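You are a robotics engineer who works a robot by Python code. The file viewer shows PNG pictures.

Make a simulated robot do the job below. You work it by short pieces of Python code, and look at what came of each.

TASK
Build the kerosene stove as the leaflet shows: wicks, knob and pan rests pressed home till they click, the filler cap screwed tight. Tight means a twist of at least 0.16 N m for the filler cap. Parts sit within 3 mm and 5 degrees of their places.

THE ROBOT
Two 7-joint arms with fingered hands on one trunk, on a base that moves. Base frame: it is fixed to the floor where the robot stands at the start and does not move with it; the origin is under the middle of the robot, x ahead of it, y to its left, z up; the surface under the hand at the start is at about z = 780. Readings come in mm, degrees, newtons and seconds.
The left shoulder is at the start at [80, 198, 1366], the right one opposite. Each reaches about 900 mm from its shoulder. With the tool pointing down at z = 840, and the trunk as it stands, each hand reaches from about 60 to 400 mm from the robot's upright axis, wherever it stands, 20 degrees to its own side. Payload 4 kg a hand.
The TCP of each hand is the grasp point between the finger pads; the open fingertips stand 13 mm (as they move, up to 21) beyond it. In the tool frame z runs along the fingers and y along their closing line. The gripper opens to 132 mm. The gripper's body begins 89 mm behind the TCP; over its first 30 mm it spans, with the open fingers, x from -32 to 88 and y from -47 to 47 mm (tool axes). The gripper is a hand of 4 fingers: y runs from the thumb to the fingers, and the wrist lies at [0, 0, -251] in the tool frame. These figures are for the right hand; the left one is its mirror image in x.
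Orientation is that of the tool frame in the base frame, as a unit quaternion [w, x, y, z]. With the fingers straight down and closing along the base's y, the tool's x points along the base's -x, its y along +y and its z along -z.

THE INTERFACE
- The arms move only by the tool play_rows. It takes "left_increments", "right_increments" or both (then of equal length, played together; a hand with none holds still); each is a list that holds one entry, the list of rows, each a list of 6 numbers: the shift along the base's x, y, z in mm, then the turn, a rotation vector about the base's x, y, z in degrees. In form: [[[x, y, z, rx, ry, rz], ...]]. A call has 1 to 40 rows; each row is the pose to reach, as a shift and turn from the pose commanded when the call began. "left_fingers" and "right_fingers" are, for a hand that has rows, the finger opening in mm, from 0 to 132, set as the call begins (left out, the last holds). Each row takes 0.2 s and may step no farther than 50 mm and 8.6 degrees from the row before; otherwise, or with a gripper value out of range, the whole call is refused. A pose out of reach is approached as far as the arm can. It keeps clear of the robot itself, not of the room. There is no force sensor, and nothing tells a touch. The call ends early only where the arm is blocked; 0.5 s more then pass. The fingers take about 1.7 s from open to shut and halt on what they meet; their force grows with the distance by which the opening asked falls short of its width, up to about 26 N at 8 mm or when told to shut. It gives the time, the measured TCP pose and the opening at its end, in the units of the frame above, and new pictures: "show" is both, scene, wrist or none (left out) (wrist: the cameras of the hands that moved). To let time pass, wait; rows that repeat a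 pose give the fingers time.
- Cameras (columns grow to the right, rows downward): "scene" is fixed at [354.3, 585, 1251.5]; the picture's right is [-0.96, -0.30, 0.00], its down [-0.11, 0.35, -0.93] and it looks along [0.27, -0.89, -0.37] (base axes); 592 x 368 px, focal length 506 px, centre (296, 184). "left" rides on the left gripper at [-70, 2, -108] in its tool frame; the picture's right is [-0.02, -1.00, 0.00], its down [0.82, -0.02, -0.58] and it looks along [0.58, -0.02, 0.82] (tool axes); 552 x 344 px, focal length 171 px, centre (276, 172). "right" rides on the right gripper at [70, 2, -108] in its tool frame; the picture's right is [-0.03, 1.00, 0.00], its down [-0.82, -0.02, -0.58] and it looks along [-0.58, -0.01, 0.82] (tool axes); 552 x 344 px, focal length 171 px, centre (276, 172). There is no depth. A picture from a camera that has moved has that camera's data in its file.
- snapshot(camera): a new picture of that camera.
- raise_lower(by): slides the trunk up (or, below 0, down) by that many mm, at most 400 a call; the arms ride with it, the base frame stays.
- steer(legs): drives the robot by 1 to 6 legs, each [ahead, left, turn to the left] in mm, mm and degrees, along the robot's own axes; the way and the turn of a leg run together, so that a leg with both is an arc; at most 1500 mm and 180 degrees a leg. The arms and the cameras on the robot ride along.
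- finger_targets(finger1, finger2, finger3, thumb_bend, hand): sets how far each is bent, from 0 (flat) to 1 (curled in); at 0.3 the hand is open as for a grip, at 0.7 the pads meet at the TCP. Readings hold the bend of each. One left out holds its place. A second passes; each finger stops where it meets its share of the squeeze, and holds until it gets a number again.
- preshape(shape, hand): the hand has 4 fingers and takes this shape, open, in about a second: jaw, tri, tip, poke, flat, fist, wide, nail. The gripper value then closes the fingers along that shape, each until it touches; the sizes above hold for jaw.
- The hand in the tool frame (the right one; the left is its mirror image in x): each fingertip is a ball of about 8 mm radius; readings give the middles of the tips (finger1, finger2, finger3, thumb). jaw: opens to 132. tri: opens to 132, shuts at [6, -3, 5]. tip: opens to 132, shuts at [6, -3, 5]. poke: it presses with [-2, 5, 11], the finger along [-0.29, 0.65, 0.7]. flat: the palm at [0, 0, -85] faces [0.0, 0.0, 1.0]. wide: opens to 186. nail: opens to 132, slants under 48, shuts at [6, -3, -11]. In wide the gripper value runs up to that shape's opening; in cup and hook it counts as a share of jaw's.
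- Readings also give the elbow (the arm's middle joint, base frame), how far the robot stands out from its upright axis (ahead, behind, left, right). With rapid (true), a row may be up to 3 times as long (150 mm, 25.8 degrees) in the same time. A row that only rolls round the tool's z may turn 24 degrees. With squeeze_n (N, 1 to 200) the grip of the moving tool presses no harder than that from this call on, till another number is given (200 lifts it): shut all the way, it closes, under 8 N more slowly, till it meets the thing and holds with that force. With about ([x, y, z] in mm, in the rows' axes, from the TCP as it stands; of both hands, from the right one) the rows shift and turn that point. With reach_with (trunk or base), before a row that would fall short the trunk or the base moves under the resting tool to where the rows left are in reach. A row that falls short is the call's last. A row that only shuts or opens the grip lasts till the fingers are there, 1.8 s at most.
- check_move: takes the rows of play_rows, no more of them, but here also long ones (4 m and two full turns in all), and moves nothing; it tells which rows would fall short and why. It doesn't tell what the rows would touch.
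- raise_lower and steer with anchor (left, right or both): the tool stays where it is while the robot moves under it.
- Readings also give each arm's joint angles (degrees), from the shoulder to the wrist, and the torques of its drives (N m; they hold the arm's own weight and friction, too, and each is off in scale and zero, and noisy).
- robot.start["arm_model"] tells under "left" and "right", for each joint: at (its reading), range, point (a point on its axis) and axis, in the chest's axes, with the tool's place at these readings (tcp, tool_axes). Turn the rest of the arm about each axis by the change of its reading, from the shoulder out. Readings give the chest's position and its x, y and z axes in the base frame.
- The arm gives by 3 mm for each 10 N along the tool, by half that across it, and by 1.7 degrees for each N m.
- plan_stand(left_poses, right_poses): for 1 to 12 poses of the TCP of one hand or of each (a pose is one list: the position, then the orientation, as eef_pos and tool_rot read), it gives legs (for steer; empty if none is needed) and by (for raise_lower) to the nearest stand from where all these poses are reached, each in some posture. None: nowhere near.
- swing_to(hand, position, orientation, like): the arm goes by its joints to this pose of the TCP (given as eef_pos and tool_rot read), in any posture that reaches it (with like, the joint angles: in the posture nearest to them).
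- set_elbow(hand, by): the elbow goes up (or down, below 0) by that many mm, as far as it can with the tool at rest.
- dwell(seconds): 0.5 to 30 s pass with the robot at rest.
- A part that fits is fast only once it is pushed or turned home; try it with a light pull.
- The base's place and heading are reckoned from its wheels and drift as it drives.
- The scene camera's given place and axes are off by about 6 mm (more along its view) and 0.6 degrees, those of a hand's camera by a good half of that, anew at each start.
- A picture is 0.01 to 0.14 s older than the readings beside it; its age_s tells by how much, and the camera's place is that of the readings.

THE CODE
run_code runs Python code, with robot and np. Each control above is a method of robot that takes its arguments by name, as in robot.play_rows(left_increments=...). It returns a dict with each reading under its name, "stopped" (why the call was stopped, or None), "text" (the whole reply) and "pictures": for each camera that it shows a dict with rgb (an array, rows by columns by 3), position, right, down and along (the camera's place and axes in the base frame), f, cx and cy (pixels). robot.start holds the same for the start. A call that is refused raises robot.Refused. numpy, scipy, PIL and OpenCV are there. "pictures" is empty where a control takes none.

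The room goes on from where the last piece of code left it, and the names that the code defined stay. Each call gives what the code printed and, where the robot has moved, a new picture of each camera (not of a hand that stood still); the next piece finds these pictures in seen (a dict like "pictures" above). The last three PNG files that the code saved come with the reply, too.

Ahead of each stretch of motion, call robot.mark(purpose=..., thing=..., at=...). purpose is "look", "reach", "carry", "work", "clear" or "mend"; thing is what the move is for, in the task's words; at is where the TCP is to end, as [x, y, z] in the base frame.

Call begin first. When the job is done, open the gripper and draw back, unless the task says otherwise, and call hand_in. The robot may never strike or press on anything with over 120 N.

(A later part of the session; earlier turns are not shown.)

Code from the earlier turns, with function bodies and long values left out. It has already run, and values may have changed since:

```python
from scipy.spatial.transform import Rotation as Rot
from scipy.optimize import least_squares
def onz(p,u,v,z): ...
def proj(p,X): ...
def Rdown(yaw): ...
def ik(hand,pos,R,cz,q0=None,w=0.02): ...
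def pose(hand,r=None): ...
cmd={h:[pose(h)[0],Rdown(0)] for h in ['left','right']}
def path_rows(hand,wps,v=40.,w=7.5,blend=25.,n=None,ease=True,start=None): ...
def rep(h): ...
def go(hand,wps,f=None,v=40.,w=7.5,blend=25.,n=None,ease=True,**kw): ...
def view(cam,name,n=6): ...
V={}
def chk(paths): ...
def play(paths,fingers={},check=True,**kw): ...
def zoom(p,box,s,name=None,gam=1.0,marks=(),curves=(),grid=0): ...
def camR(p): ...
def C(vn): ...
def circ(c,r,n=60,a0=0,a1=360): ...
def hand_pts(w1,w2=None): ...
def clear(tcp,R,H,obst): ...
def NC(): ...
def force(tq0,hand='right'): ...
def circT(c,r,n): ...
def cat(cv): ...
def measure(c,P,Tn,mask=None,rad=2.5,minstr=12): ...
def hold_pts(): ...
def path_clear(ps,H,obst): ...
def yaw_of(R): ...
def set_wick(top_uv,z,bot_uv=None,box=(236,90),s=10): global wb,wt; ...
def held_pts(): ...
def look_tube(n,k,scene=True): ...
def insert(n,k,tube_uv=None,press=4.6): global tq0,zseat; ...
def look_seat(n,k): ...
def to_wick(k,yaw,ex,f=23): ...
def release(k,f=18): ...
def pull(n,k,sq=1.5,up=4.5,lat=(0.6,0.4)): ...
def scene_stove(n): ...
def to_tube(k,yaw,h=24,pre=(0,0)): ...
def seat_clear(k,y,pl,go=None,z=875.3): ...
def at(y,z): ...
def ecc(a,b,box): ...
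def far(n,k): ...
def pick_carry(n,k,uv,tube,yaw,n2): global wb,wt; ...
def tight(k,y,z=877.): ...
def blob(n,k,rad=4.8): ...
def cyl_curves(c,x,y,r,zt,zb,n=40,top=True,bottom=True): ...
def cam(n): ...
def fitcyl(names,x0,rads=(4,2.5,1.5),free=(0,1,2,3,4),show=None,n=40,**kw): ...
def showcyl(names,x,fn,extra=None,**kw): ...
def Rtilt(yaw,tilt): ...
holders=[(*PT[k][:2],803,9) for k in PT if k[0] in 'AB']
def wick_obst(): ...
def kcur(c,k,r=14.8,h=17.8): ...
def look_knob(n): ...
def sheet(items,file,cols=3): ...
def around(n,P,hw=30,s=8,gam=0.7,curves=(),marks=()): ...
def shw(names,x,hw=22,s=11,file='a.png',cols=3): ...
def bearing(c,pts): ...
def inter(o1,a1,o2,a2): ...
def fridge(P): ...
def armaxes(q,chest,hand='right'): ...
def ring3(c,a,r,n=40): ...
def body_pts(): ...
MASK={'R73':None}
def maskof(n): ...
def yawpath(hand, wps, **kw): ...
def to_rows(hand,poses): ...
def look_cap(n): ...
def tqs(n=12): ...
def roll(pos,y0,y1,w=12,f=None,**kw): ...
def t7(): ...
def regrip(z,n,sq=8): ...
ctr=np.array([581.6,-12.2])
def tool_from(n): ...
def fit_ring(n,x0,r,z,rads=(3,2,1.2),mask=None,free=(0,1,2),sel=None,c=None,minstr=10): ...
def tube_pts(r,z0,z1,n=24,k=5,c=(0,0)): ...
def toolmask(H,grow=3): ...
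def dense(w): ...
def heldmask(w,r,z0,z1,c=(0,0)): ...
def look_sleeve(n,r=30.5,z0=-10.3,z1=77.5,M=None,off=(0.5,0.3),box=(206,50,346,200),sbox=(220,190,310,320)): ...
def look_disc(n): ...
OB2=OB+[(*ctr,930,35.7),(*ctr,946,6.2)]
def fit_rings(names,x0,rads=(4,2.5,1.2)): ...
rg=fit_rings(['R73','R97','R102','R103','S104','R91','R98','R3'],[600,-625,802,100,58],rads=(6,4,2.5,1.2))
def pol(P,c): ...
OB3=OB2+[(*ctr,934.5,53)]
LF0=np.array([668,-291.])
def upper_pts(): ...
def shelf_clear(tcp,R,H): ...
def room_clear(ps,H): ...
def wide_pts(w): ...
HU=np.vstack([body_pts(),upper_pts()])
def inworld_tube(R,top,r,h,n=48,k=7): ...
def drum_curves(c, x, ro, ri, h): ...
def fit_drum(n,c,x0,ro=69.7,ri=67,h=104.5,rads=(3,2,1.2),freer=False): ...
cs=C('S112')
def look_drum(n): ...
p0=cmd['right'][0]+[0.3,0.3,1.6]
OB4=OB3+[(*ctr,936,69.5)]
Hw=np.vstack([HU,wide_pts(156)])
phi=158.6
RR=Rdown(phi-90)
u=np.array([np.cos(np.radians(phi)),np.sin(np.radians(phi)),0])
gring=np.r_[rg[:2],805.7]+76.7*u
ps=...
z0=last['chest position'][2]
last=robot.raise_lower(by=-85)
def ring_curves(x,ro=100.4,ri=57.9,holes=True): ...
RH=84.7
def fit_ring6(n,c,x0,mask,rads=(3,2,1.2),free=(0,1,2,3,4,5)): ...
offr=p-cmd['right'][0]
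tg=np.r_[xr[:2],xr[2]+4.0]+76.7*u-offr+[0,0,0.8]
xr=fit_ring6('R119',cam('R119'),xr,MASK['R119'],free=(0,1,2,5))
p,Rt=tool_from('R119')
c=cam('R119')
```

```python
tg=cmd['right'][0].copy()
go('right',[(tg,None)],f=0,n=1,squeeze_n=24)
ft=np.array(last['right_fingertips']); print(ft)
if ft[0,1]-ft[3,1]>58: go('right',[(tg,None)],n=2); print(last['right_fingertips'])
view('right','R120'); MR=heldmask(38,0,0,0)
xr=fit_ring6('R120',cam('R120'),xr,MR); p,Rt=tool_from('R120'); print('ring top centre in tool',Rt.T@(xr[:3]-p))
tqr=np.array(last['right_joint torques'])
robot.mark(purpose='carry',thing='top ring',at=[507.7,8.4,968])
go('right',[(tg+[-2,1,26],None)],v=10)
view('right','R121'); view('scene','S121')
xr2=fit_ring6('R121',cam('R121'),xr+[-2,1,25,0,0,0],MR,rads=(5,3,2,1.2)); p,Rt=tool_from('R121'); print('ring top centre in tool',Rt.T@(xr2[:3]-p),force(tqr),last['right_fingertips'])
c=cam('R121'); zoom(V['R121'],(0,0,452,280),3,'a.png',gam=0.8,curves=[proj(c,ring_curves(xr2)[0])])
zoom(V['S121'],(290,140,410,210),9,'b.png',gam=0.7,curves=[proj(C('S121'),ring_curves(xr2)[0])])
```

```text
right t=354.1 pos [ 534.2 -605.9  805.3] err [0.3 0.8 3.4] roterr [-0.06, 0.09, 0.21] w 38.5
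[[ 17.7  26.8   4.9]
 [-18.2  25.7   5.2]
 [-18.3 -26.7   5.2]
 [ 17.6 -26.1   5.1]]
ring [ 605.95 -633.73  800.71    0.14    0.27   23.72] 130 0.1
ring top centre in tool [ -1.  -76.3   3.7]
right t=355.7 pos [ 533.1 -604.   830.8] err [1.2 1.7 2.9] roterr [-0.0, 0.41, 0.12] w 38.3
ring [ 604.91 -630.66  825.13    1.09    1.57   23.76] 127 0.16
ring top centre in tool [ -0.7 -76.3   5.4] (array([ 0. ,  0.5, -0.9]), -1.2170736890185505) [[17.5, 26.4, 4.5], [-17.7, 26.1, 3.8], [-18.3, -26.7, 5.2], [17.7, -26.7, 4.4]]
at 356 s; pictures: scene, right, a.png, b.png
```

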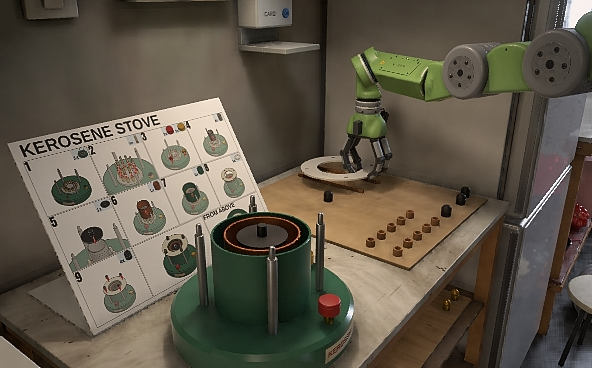

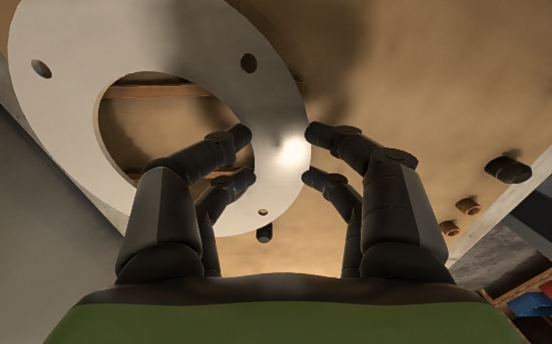

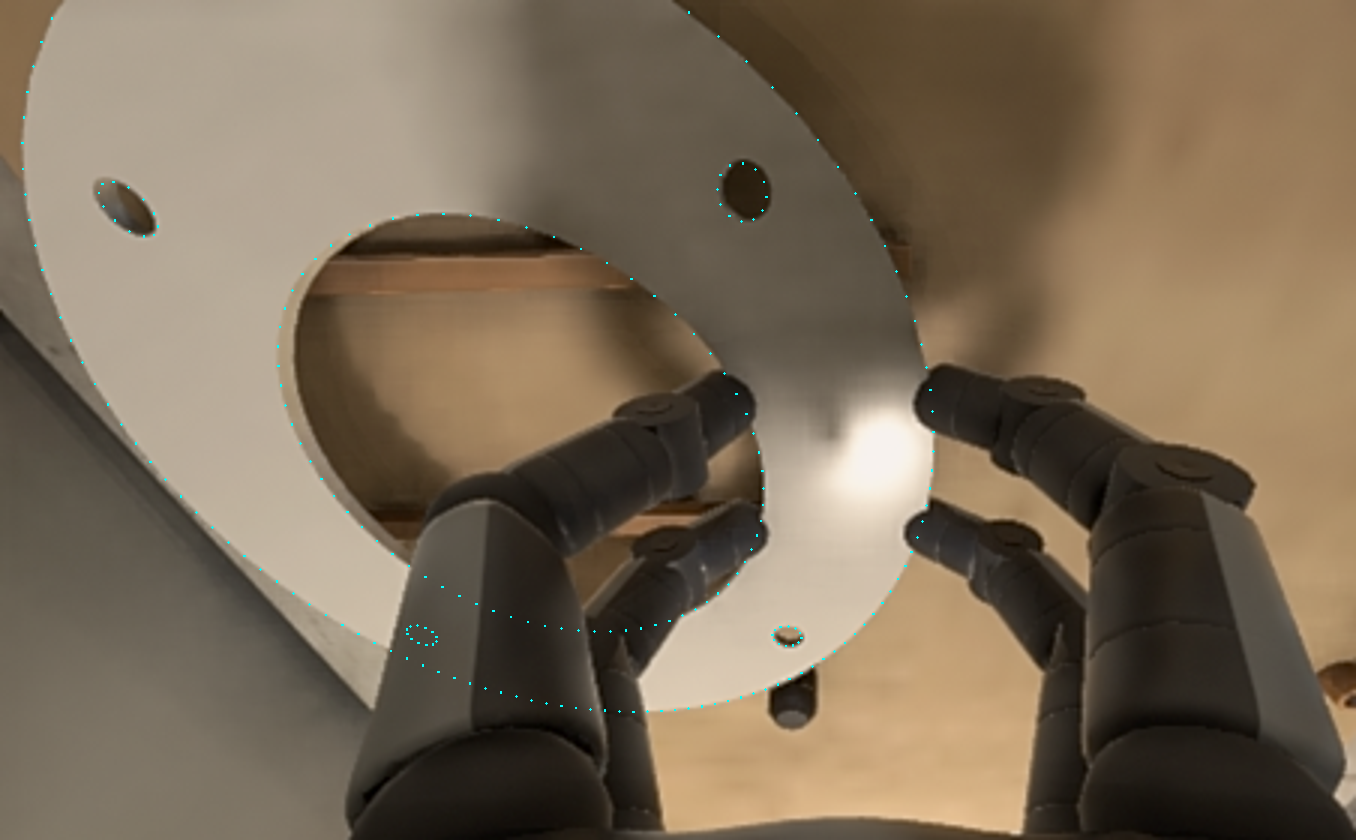

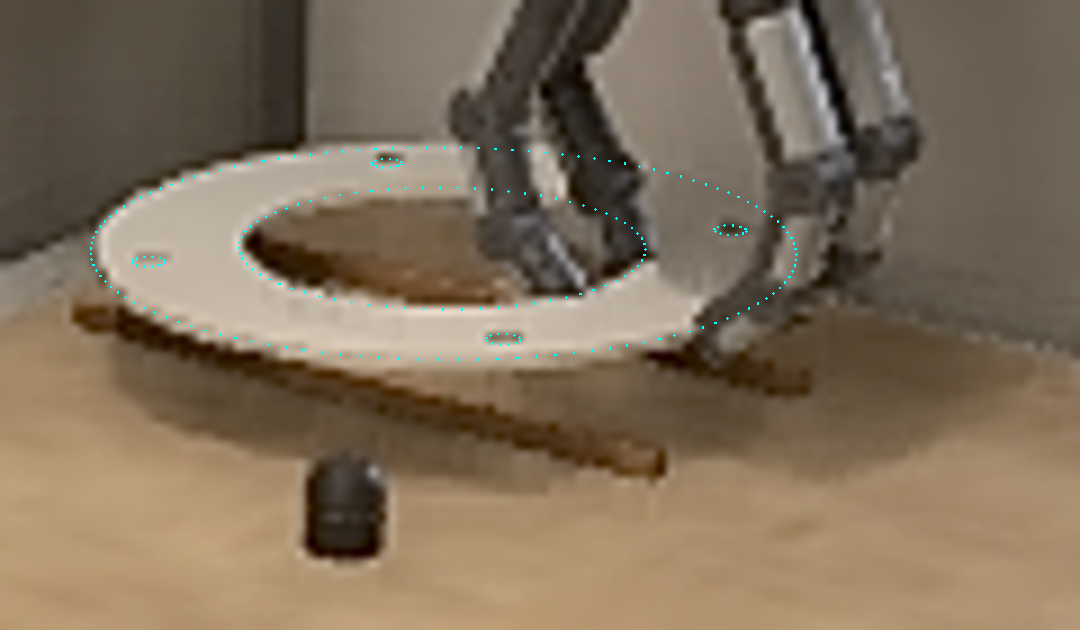

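```python
def ring_in_tool(n,xg,mask=None,c=None):
    c=c or cam(n); Rt=camR(c)@camR(NC()).T; p=c['position']-Rt@NC()['position']
    x=fit_ring6(n,c,xg,MR if mask is None else mask,rads=(4,2.5,1.5,1.2))
    nrm=Rt.T@Rot.from_rotvec([x[3],x[4],0],degrees=True).as_matrix()[:,2]
    ct=Rt.T@(x[:3]-p)
    with np.printoptions(precision=2): print('in tool',ct,'droop',np.degrees(np.arcsin(nrm[:2])))
    return x,ct,nrm
_=ring_in_tool('R120',xr); _=ring_in_tool('R121',xr2)
d=np.array([-14,30,24.])
go('right',[(cmd['right'][0]+d,None)],v=14)
view('right','R122'); xr3,rct,rn=ring_in_tool('R122',xr2+np.r_[d,0,0,0]); print(last['right_fingertips'])
```

```text
ring [ 605.95 -633.73  800.71    0.15    0.27   23.73] 130 0.11
in tool [ -1.01 -76.26   3.68] droop [0.11 0.07]
ring [ 604.92 -630.66  825.12    1.08    1.56   23.76] 127 0.18
in tool [ -0.74 -76.32   5.42] droop [ 0.4  -1.34]
right t=357.6 pos [ 518.8 -573.9  854.3] err [0.9 1.8 2.4] roterr [0.19, 0.13, 0.21] w 38.3
ring [ 590.59 -601.5   848.75    1.27    1.4    23.82] 127 0.18
in tool [ -0.89 -76.3    5.85] droop [ 0.44 -1.42]
[[17.6, 25.1, 4.7], [-17.7, 26.1, 3.8], [-18.3, -26.7, 5.2], [17.7, -26.7, 4.4]]
at 358 s; pictures: scene, right
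```

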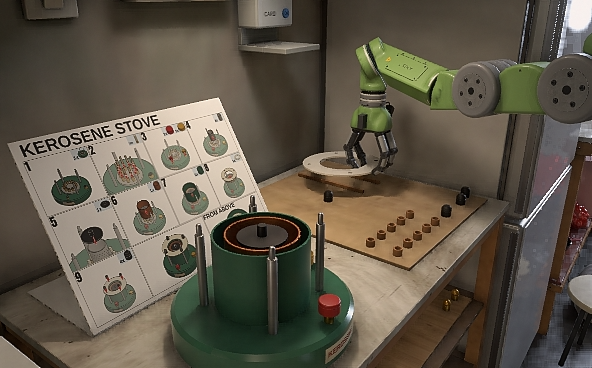

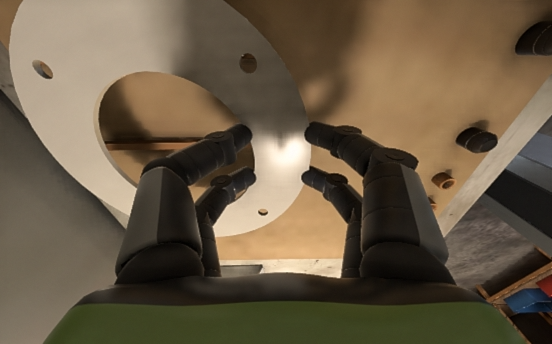

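```python
p,Rt=tool_from('R122')
Rring=Rot.from_rotvec([xr3[3],xr3[4],0],degrees=True).as_matrix()@Rot.from_euler('z',xr3[5],degrees=True).as_matrix()
Rin=Rt.T@Rring
Rgoal=Rot.from_euler('z',29.45,degrees=True).as_matrix()@Rin.T
Rcmd=Rot.from_rotvec([-0.1,-0.2,-0.15],degrees=True).as_matrix()@Rgoal
offr=np.array([1.2,0.6,3.0])
hovr=np.r_[ctr,967.0]-Rgoal@rct-offr
print(hovr,yaw_of(Rcmd))
ps=path_rows('right',[(np.array([495,-420,940.]),None),(np.array([492,-260,985.]),Rcmd),(hovr+[0,-12,15],Rcmd),(hovr,Rcmd)],v=34,blend=16)
HR=np.vstack([HU,hand_pts(38)]+[np.c_[circ([0,0,-4.5],r_,60)@Rin.T+rct,np.zeros(60)] for r_ in (58,70,85,100.4)])
print(len(ps),room_clear(ps,HR),[round(clear(p_+offr,R_,HR,OB4+[(589,-489,815,12)]),1) for p_,R_ in ps])
print(chk({'right':ps}))
```

```text
[506.6   6.9 968. ] 74.25918424190105
20 [87.6 93.5 79.9] [np.float64(36.5), np.float64(50.9), np.float64(67.0), np.float64(86.2), np.float64(101.3), np.float64(113.7), np.float64(124.5), np.float64(134.4), np.float64(147.3), np.float64(133.1), np.float64(102.4), np.float64(71.4), np.float64(42.6), np.float64(23.7), np.float64(23.0), np.float64(22.4), np.float64(22.1), np.float64(21.7), np.float64(15.1), np.float64(6.5)]
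right hand would fall short: row 10, 11, 12, 13, 14, 15, 16, 17, 18, 19 (row 10: joint 3, 6 at its end (1 is at the shoulder); short by 23.0 mm and 1.0 degrees; another posture of the arm reaches the last pose; with reach_with the robot looks for a place from which the rows are in reach)
right fingertips at the last pose, as now bent (base frame): [[479.0, -3.0, 966.0], [488.0, 32.0, 966.0], [538.0, 18.0, 966.0], [528.0, -17.0, 968.0]]
at 358 s; pictures: scene
```

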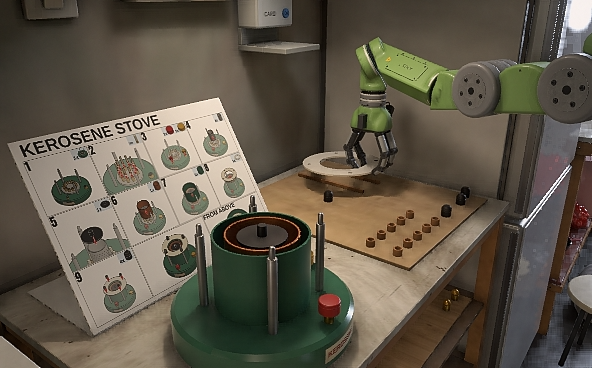

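```python
q0=np.array(last['right_joint angles']); print(q0,last['chest position'])
for cz in (1320,1340,1360,1380):
    out=[]
    for name,pos,R in [('mid',[500,-200,987],Rcmd),('hov',hovr+[0,0,18],Rcmd),('pb',[525,-50,1000],Rtilt(10,-8)),('rest4',[606,-490,818],Rtilt(-20,-12)),('rest1',[300,-620,818],Rtilt(-40,-8)),('near',[360,-400,950],Rtilt(-20,-8))]:
        q,e=ik('right',np.array(pos,float),R,cz,q0); out.append('%s %.0f J3=%.0f J4=%.0f J6=%.0f'%(name,e,q[2],q[3],q[5]))
    print(cz,out)
```

```text
[ 40.8  37.   31.5  31.6 136.4 124.7 -63.2] [2.1, -1.9, 1251.1]
1320 ['mid 0 J3=84 J4=49 J6=156', 'hov 0 J3=66 J4=47 J6=158', 'pb 0 J3=60 J4=65 J6=162', 'rest4 0 J3=15 J4=41 J6=94', 'rest1 0 J3=29 J4=69 J6=118', 'near 0 J3=62 J4=92 J6=162']
1340 ['mid 0 J3=77 J4=54 J6=155', 'hov 0 J3=60 J4=52 J6=156', 'pb 0 J3=50 J4=72 J6=162', 'rest4 0 J3=12 J4=38 J6=89', 'rest1 0 J3=27 J4=67 J6=113', 'near 0 J3=50 J4=98 J6=162']
1360 ['mid 0 J3=70 J4=59 J6=153', 'hov 0 J3=54 J4=57 J6=153', 'pb 0 J3=38 J4=80 J6=162', 'rest4 0 J3=9 J4=34 J6=83', 'rest1 0 J3=26 J4=64 J6=108', 'near 0 J3=40 J4=103 J6=158']
1380 ['mid 0 J3=63 J4=64 J6=151', 'hov 0 J3=48 J4=60 J6=150', 'pb 0 J3=33 J4=82 J6=155', 'rest4 0 J3=4 J4=30 J6=77', 'rest1 0 J3=24 J4=62 J6=103', 'near 0 J3=35 J4=104 J6=151']
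at 358 s; pictures: none, as the robot has not moved
```

```python
print(room_clear([(cmd['right'][0]+offr+[0,0,dz],cmd['right'][1]) for dz in range(0,121,10)],HR))
last=robot.raise_lower(by=110)
print(last['chest position'],last['stopped'],[l for l in last['text'].split('\n') if 'reach' in l or 'block' in l])
for h in ('right','left'): cmd[h][0]=cmd[h][0]+[0,0,110]; rep(h)
ps=path_rows('right',[(np.array([500,-330,983.]),Rcmd),(hovr+[0,-14,15],Rcmd),(hovr+[0,0,1],Rcmd)],v=36,blend=14)
cl=[round(clear(p_+offr,R_,HR,OB4),1) for p_,R_ in ps]; rc=room_clear(ps,HR)
print(len(ps),rc,cl[-8:])
assert min(cl)>5 and rc.min()>25
play({'right':ps})
view('right','R123'); view('scene','S123'); tq0=np.array(last['right_joint torques'])
```

```text
[ 81.6  85.9 218.2]
[2.6, -1.0, 1360.2] None []
right t=359.4 pos [ 519.1 -574.6  965.5] err [1.2 1.1 3.5] roterr [0.19, 0.13, 0.21] w 38.3
left t=359.4 pos [280.2 527.4 885.9] err [-0.4 -1.2  2.4] roterr [-0.08, 0.08, 0.0] w 131.7
18 [96.3 96.2 77.8] [np.float64(52.2), np.float64(25.9), np.float64(21.8), np.float64(21.4), np.float64(21.5), np.float64(21.5), np.float64(15.7), np.float64(7.5)]
right t=364.2 pos [508.    7.8 970.8] err [1.4 0.9 1.8] roterr [0.07, 0.09, 0.22] w 0.0
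at 364 s; pictures: scene, right, left
```

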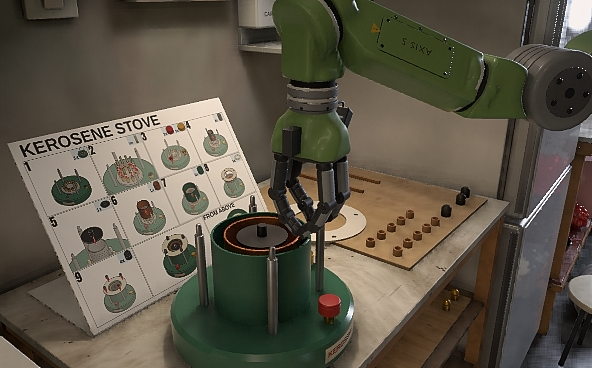

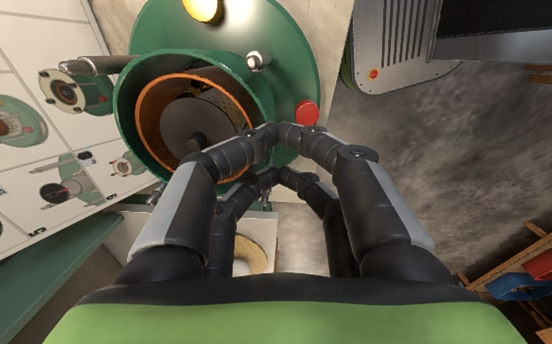

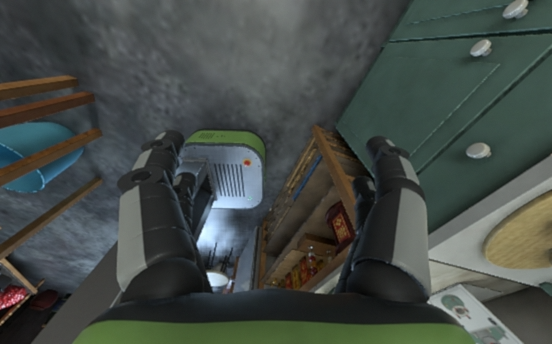

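```python
zoom(V['S123'],(250,160,490,290),6,'a.png',gam=0.75)
zoom(V['S122'],(250,160,490,290),6,'b.png',gam=0.75)
cs=C('S123')
for uv in [(366,222),(357,213),(340,241),(352,236)]: print(onz(cs,*uv,793))
```

```text
Traceback (most recent call last):
  File "code174", line 3, in <module>
    zoom(V['S122'],(250,160,490,290),6,'b.png',gam=0.75)
         ~^^^^^^^^
KeyError: 'S122'
at 364 s; pictures: a.png
```

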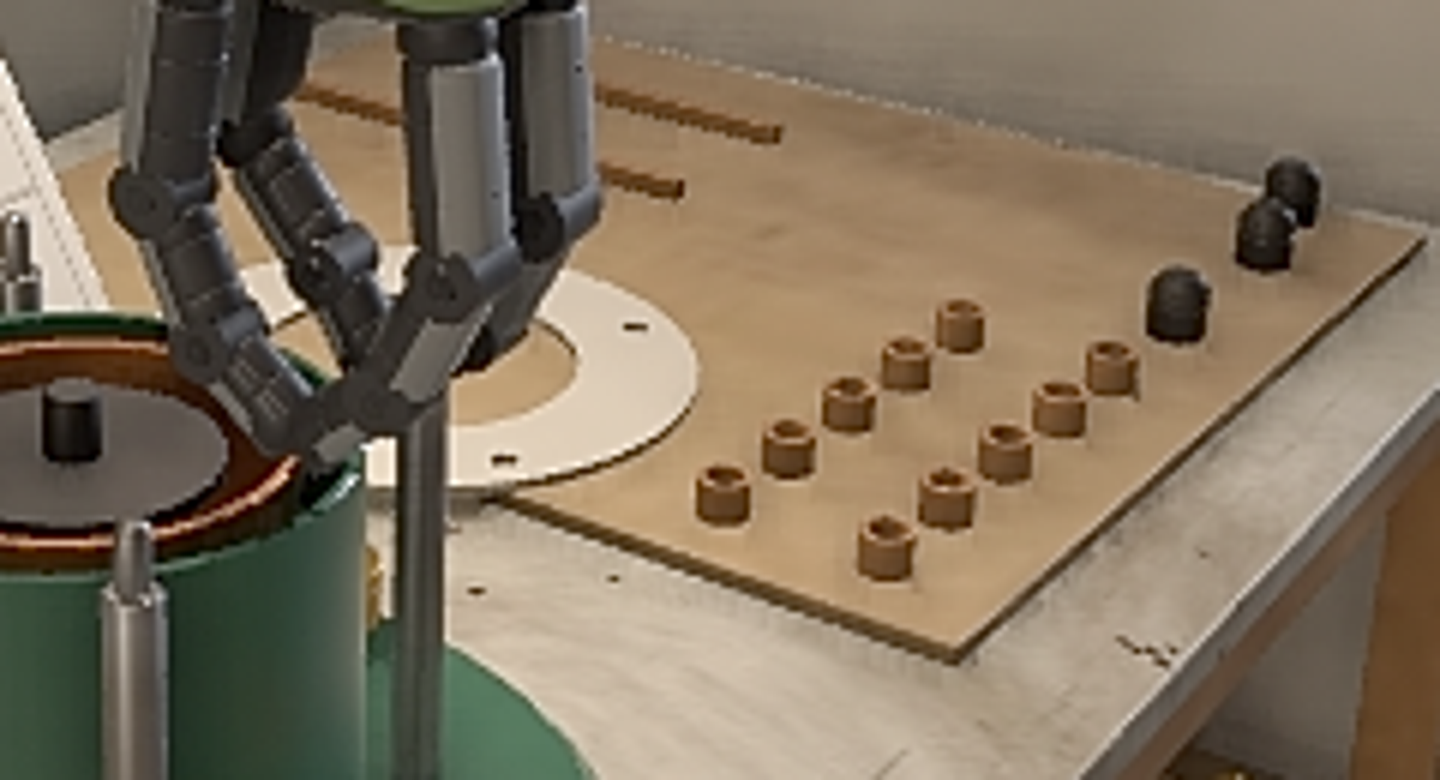

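```python
cs=C('S123')
pts=[(250+u_/6,160+v_/6) for u_,v_ in [(700,368),(660,308),(600,275),(650,432),(560,470),(390,246),(230,268),(380,487)]]
Pw=np.array([onz(cs,*p_,793) for p_ in pts]); o=least_squares(lambda c_:np.hypot(*(Pw[:,:2]-c_).T)-100.4,[590,-370]); print(o.x,o.fun)
for uv in [(636,326),(505,459)]: print('hole',pol(onz(cs,250+uv[0]/6,160+uv[1]/6,793),o.x))
M=np.zeros((368,592),bool); M[:240,262:352]=True; M[240:,:326]=True; M[:,:290]=True; M[222:240,330:352]=False
xr=fit_ring6('S123',cs,[*o.x,793,0,0,pol(onz(cs,250+636/6,160+326/6,793),o.x)[1]%90],M,rads=(2,1.2),free=(0,1,5))
# tray's left edge
c=cam('R102'); E1=onz(c,176+850/5,40,788.5); E2=onz(c,176+790/5,40+285/5,788.5); E3=onz(c,176+680/5,40+690/5,788.5); E4=onz(cs,250+958/6,160+648/6,788.5); E5=onz(cs,250+510/6,160+494/6,788.5)
print(E1,E2,E3,E4,E5)
zoom(V['S123'],(250,180,400,260),9,'a.png',gam=0.75,curves=[proj(cs,ring_curves(xr)[0])])
```

```text
[ 591.2 -376.2] [ 0.7  0.8  2.1 -1.5  0.2 -0.7  2.2  3.5]
hole (85.5, -146.2)
hole (86.6, 124.9)
ring [ 590.48 -374.05  793.      0.      0.     34.84] 75 0.1
[ 513.  -283.4  788.5] [ 568.6 -302.2  788.5] [ 691.4 -353.   788.5] [ 387.1 -232.8  788.5] [ 536.3 -289.7  788.5]
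at 364 s; pictures: a.png
```

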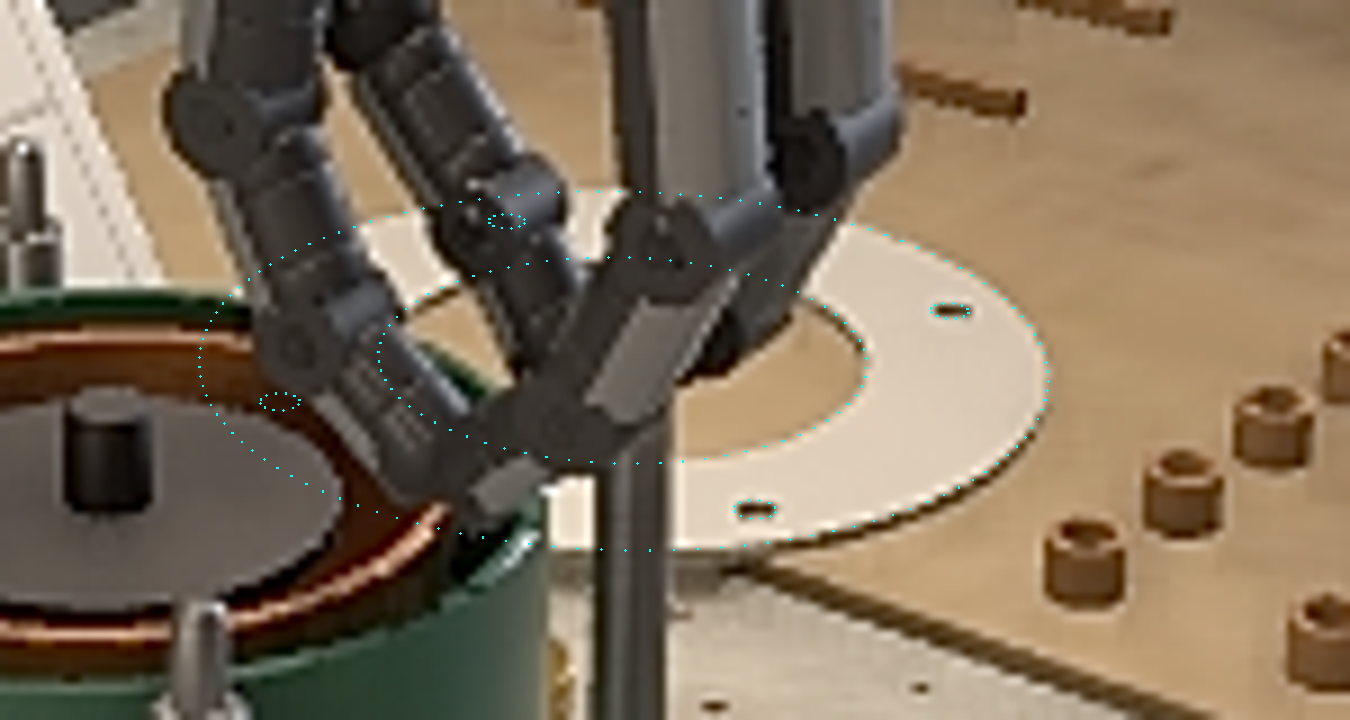

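```python
print(np.round(np.array(holders)[:,:2]) if not isinstance(holders,dict) else holders)
E=np.array([E1,E2,E3,E4,E5])[:,:2]; Em=E.mean(0); Ed=np.linalg.svd(E-Em)[2][0]; Ed*=np.sign(Ed[0]); En=np.array([-Ed[1],Ed[0]]); print(np.degrees(np.arctan2(En[1],En[0])),(E-Em)@En,(xr[:2]-Em)@En)
Hh=np.array(list(holders.values()) if isinstance(holders,dict) else holders)[:,:2]
# leaflet corner from R102 and the scene
c=cam('R102'); print(onz(c,176+806/5,40+582/5,781), onz(C('S112'),240+270/10,120+900/10,790))
for ins in (33,30,27,24):
    best=None
    for s in np.arange(-60,20,1.):
        cc=xr[:2]+Ed*s+En*(-ins-(xr[:2]-Em)@En)
        d1=np.hypot(*(Hh-cc).T).min()-9-100.4; d2=np.hypot(*(LF0-cc))-100.4
        if best is None or min(d1,d2)>best[0]: best=(round(min(d1,d2),1),s,cc)
    print(ins,best)
```

```text
[[ 353. -431.]
 [ 368. -392.]
 [ 383. -353.]
 [ 399. -314.]
 [ 414. -275.]
 [ 407. -452.]
 [ 422. -413.]
 [ 453. -335.]
 [ 468. -297.]
 [ 437. -374.]]
68.52808600396173 [-1.4  1.4 -0.9 -0.4  1.3] -57.413282050577486
[ 665.1 -305.1  781. ] [ 716.6 -394.5  790. ]
33 (np.float64(6.0), np.float64(-27.0), array([ 574.3, -341.4]))
30 (np.float64(4.4), np.float64(-28.0), array([ 574.5, -338.3]))
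27 (np.float64(3.3), np.float64(-30.0), array([ 573.7, -334.8]))
24 (np.float64(2.1), np.float64(-31.0), array([ 573.9, -331.6]))
at 364 s; pictures: none, as the robot has not moved
```

```python
a=V['S123']['rgb'].astype(float); b=V['S118']['rgb'].astype(float); print('leaflet diff',np.abs(a-b)[100:330,10:190].mean(),np.abs(a-b)[100:200,190:255].mean())
HW60=np.vstack([HU,hand_pts(60)])
RE=Rdown(-21.5); nE=np.r_[En,0]
hv=np.r_[xr[:2],0]+76.7*nE+[-8,0,868]-offr
ps=path_rows('right',[(np.array([495,-10,990.]),Rdown(62)),(np.array([505,-180,990.]),Rdown(20)),(hv+[-20,10,70],RE),(hv,RE)],v=40,blend=20)
cl=[round(clear(p_+offr,R_,HW60,OB4),1) for p_,R_ in ps]; rc=room_clear(ps,HW60); print(len(ps),hv,cl,rc)
assert min(cl)>8 and rc.min()>15
robot.mark(purpose='mend',thing='top ring',at=list(hv))
play({'right':ps},{'right':60})
view('right','R124'); view('scene','S124'); MASK['R124']=heldmask(60,0,0,0)
c=cam('R124'); xr=fit_ring6('R124',c,xr,MASK['R124'],free=(0,1,2,5)); print(tool_from('R124')[0]-cmd['right'][0])
zoom(V['R124'],(0,0,552,280),2.8,'a.png',gam=0.8,curves=[proj(c,ring_curves(xr)[0]),(proj(c,np.array([[*(Em+Ed*s),788.5] for s in range(-150,200,6)])),(255,0,255))])
zoom(V['S124'],(240,160,420,270),8,'b.png',gam=0.75,curves=[proj(C('S124'),ring_curves(xr)[0])])
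```

```text
leaflet diff 0.7410386473429952 0.7771794871794871
17 [ 609.4 -303.3  865. ] [np.float64(27.7), np.float64(26.1), np.float64(25.4), np.float64(35.3), np.float64(30.3), np.float64(28.3), np.float64(43.1), np.float64(66.7), np.float64(84.5), np.float64(92.1), np.float64(104.8), np.float64(115.8), np.float64(123.2), np.float64(132.2), np.float64(129.5), np.float64(125.9), np.float64(125.3)] [141.9 413.2  56.3]
right t=368.7 pos [ 611.1 -300.9  867. ] err [1.7 2.4 2. ] roterr [-0.04, -0.23, -0.06] w 59.7
ring [ 591.54 -375.73  791.31    0.      0.     34.51] 175 0.11
[2.3 2.7 2.6]
at 369 s; pictures: scene, right, a.png, b.png
```

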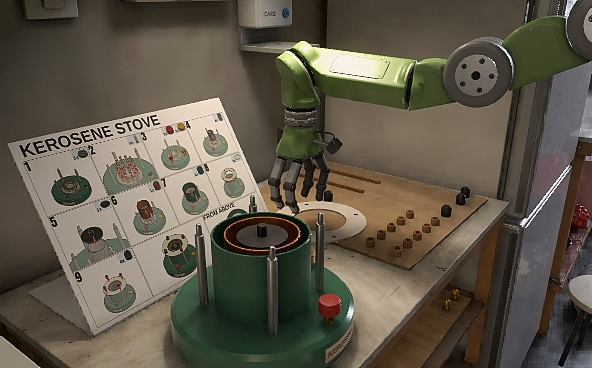

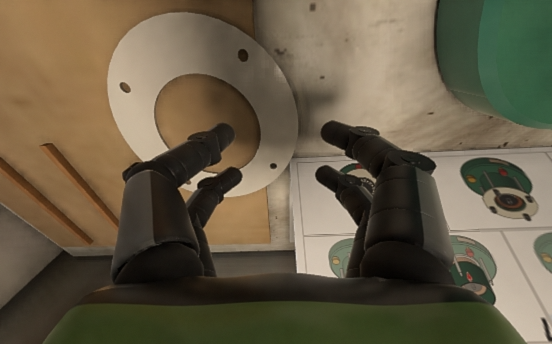

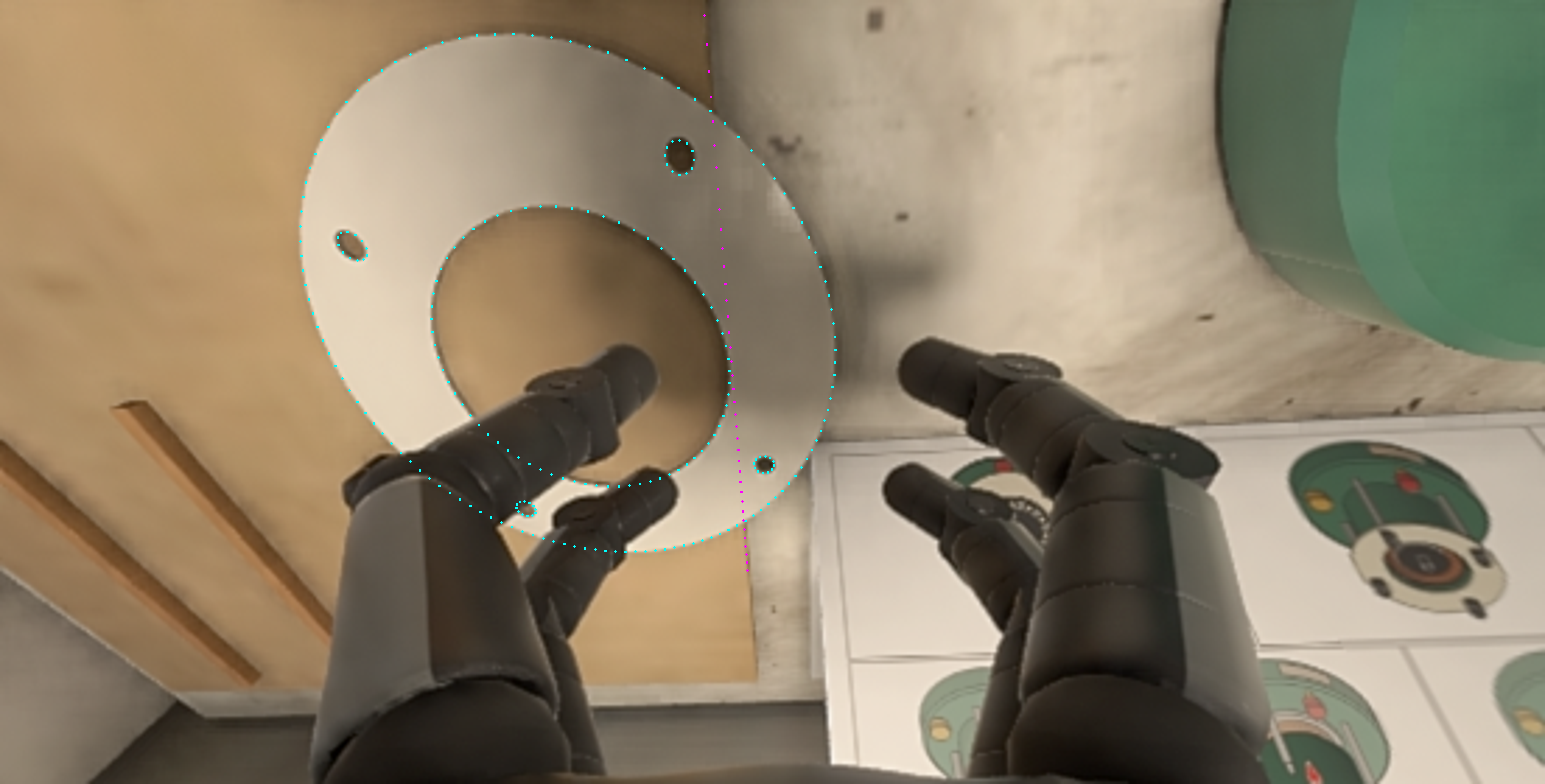

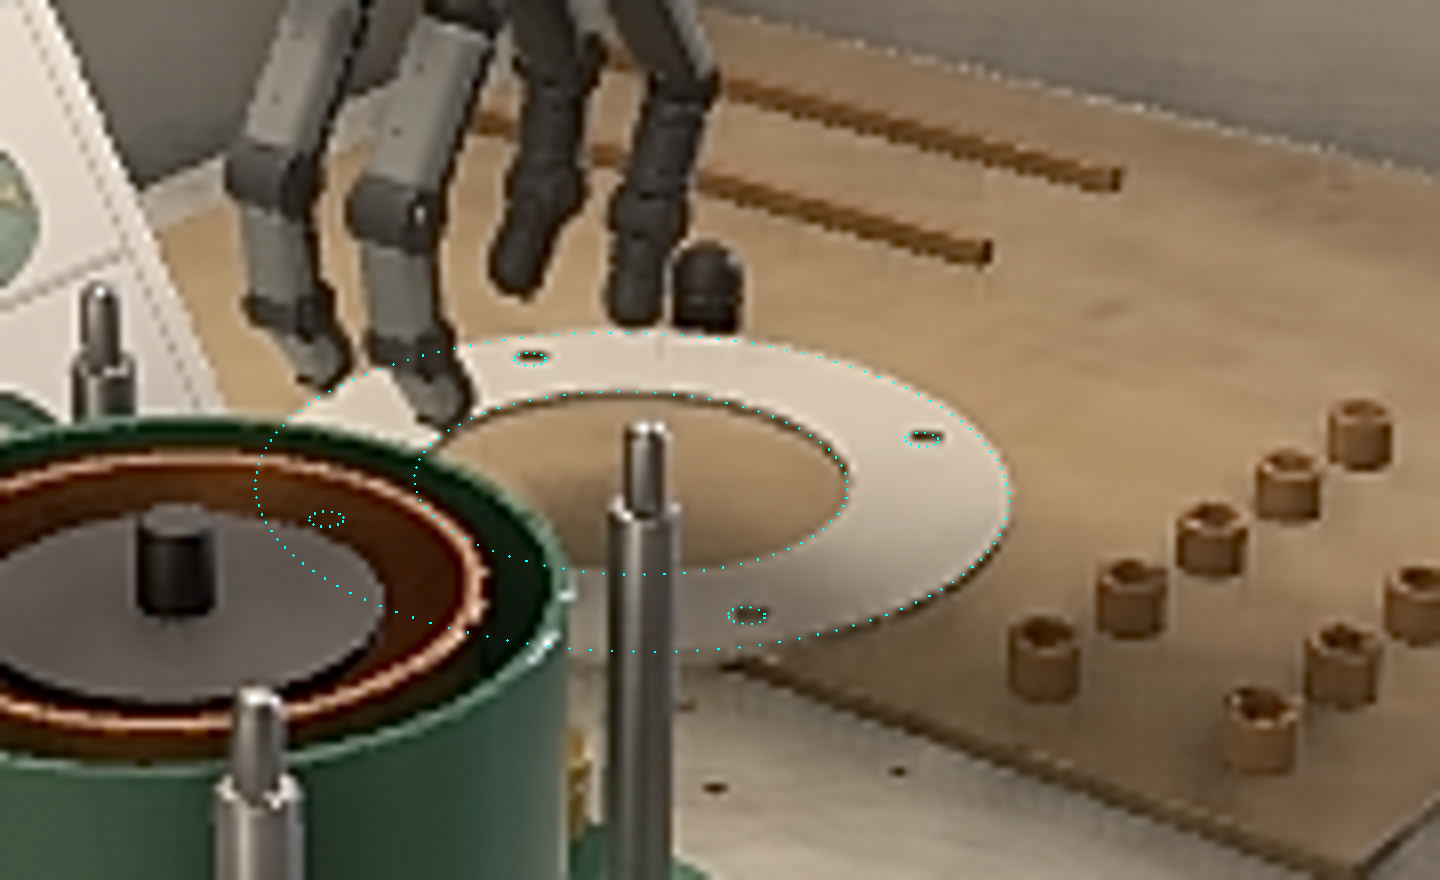

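```python
c=cam('R124'); LC=onz(c,808/2.8,442/2.8,781); print('leaflet corner',LC,np.hypot(*(LC[:2]-xr[:2])), 'inside',(xr[:2]-Em)@En)
# ring thickness from the inner wall in R121
c1=cam('R121'); Rl=Rot.from_rotvec([xr2[3],xr2[4],0],degrees=True).as_matrix()
zoom(V['R121'],(80,70,140,170),10,'a.png',gam=0.8,curves=[(proj(c1,circ([0,0,-t_],57.9,150)@Rl.T+xr2[:3]),col) for t_,col in [(0,(0,255,255)),(3,(255,255,0)),(5,(255,0,255))]])
# tray thickness from the scene
cs=C('S124'); zoom(V['S124'],(370,245,430,280),20,'b.png',gam=0.8,curves=[(proj(cs,np.array([[*(Em+Ed*s),z_] for s in range(-160,-40,3)])),col) for z_,col in [(788.5,(0,255,255)),(781,(255,0,255))]])
zoom(V['R124'],(270,135,320,185),18,'c.png',gam=0.8,curves=[proj(c,ring_curves(xr)[0])])
Lc=LC[:2]+np.array([0.937,-0.35])*3
for ins in (37,36,35,34,33):
    best=None
    for s in np.arange(-60,20,1.):
        cc=xr[:2]+Ed*s+En*(-ins-(xr[:2]-Em)@En)
        d1=np.hypot(*(Hh-cc).T).min()-9-100.4; d2=np.hypot(*(Lc-cc))-100.4
        if best is None or min(d1,d2)>best[0]: best=(round(min(d1,d2),1),s,cc)
    print(ins,best)
```

```text
leaflet corner [ 663.8 -306.4  781. ] 100.11988363182176 inside -58.59235928242277
37 (np.float64(3.1), np.float64(-32.0), array([ 569.7, -343.9]))
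36 (np.float64(2.5), np.float64(-32.0), array([ 570., -343.]))
35 (np.float64(2.0), np.float64(-33.0), array([ 569.5, -341.7]))
34 (np.float64(1.9), np.float64(-33.0), array([ 569.8, -340.8]))
33 (np.float64(1.3), np.float64(-33.0), array([ 570.2, -339.8]))
at 369 s; pictures: a.png, b.png, c.png
```

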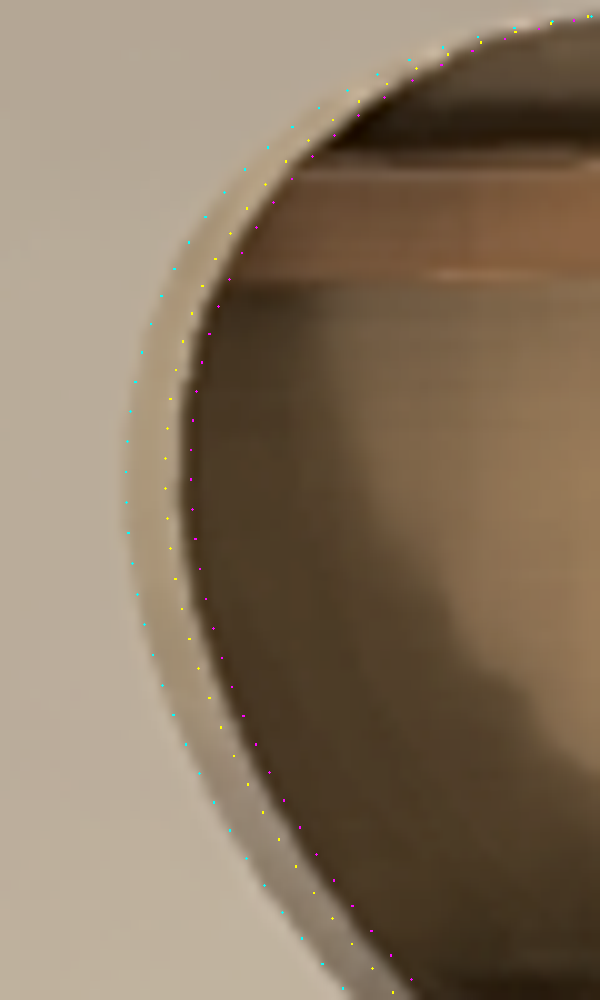

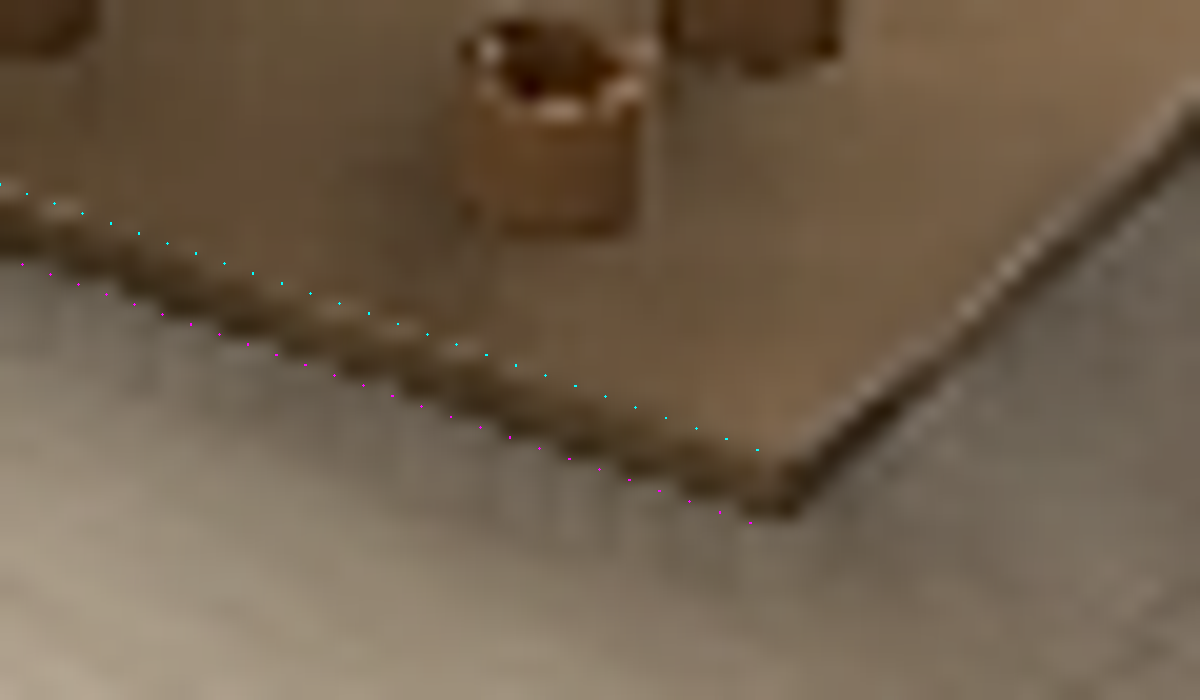

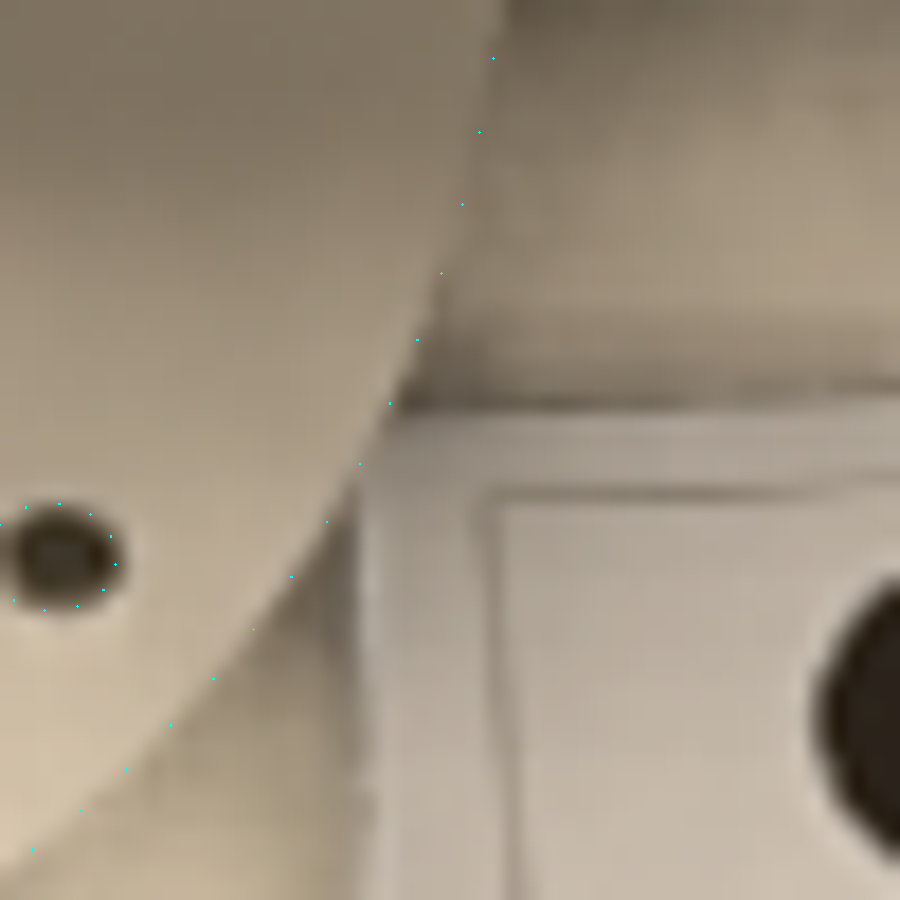

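```python
xh=np.r_[-Ed,0]; yh=nE
goal=np.array([569.9,-343.2]); D=goal-xr[:2]
angs=np.radians(np.linspace(142,105,9)); steps=np.c_[np.cos(angs),np.sin(angs)]; steps=(steps[:-1]+steps[1:])/2
print(np.degrees(np.arctan2(D[1],D[0])),np.degrees(np.arctan2(*steps.sum(0)[::-1])))
steps*=np.linalg.norm(D)/np.linalg.norm(steps.sum(0))
cen=xr[:2]+np.vstack([[0,0],np.cumsum(steps,0)])
print([round(np.hypot(*(Lc-c_))-100.4,1) for c_ in cen],cen[-1])
tips=cen+51.0*np.c_[np.cos(angs),np.sin(angs)]
offr=np.array([2.0,2.3,2.5])
def tcp_of(tip,z): return np.r_[tip,z]-18*xh+53*yh-offr
start_tip=cen[0]+44*np.array([np.cos(angs[0]),np.sin(angs[0])])
t0=tcp_of(start_tip,801.0)
H90=np.vstack([HU,hand_pts(90)])
ps=path_rows('right',[(t0+[0,0,25],None),(t0,None)],v=18,blend=8)
drag=[(tcp_of(t_,801.0),RE) for t_ in tips]
print(t0,room_clear([(p_+offr,R_) for p_,R_ in ps+drag],H90),path_clear(drag,H90,OB4+[(*ctr,832,132)]+[(*h_,803,9) for h_ in Hh]))
robot.mark(purpose='mend',thing='top ring',at=list(drag[-1][0]))
go('right',[(t0+[0,0,25],None),(t0+[0,0,6],None)],f=90,v=18,blend=8)
tq0=np.array(last['right_joint torques'])
go('right',[(t0,None)],v=4)
view('right','R125'); view('scene','S125'); MASK['R125']=heldmask(90,0,0,0)
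c=cam('R125'); x5=fit_ring6('R125',c,xr,MASK['R125'],free=(0,1,2,5)); p,Rt=tool_from('R125'); print(p-cmd['right'][0],'ring in tool',Rt.T@(x5[:3]-p),force(tq0),last['right_fingertips'])
zoom(V['R125'],(0,0,552,280),2.8,'a.png',gam=0.8,curves=[proj(c,ring_curves(x5)[0])])
```

```text
123.62969539080603 123.5
[np.float64(1.1), np.float64(1.8), np.float64(2.4), np.float64(2.9), np.float64(3.1), np.float64(3.3), np.float64(3.2), np.float64(3.0), np.float64(2.6)] [ 570.  -343.2]
[ 591.  -308.2  798.5] [143.5 401.6  40.5] 43.0
right t=370.2 pos [ 592.3 -306.   805.6] err [1.3 2.2 1.1] roterr [-0.02, -0.11, -0.06] w 86.1
right t=371.1 pos [ 592.9 -305.4  801.5] err [1.9 2.8 3. ] roterr [-0.04, -0.23, 0.18] w 86.1
ring [ 591.04 -375.44  792.21    0.      0.     34.46] 168 0.2
[1.8 3.4 4.6] ring in tool [-23.9 -66.5  10.9] (array([0.3, 0.3, 3. ]), 3.4050246053184896) [[17.9, 52.9, 4.9], [-18.2, 53.1, 4.8], [-18.4, -52.9, 4.4], [19.9, -53.0, 4.6]]
at 371 s; pictures: scene, right, a.png
```

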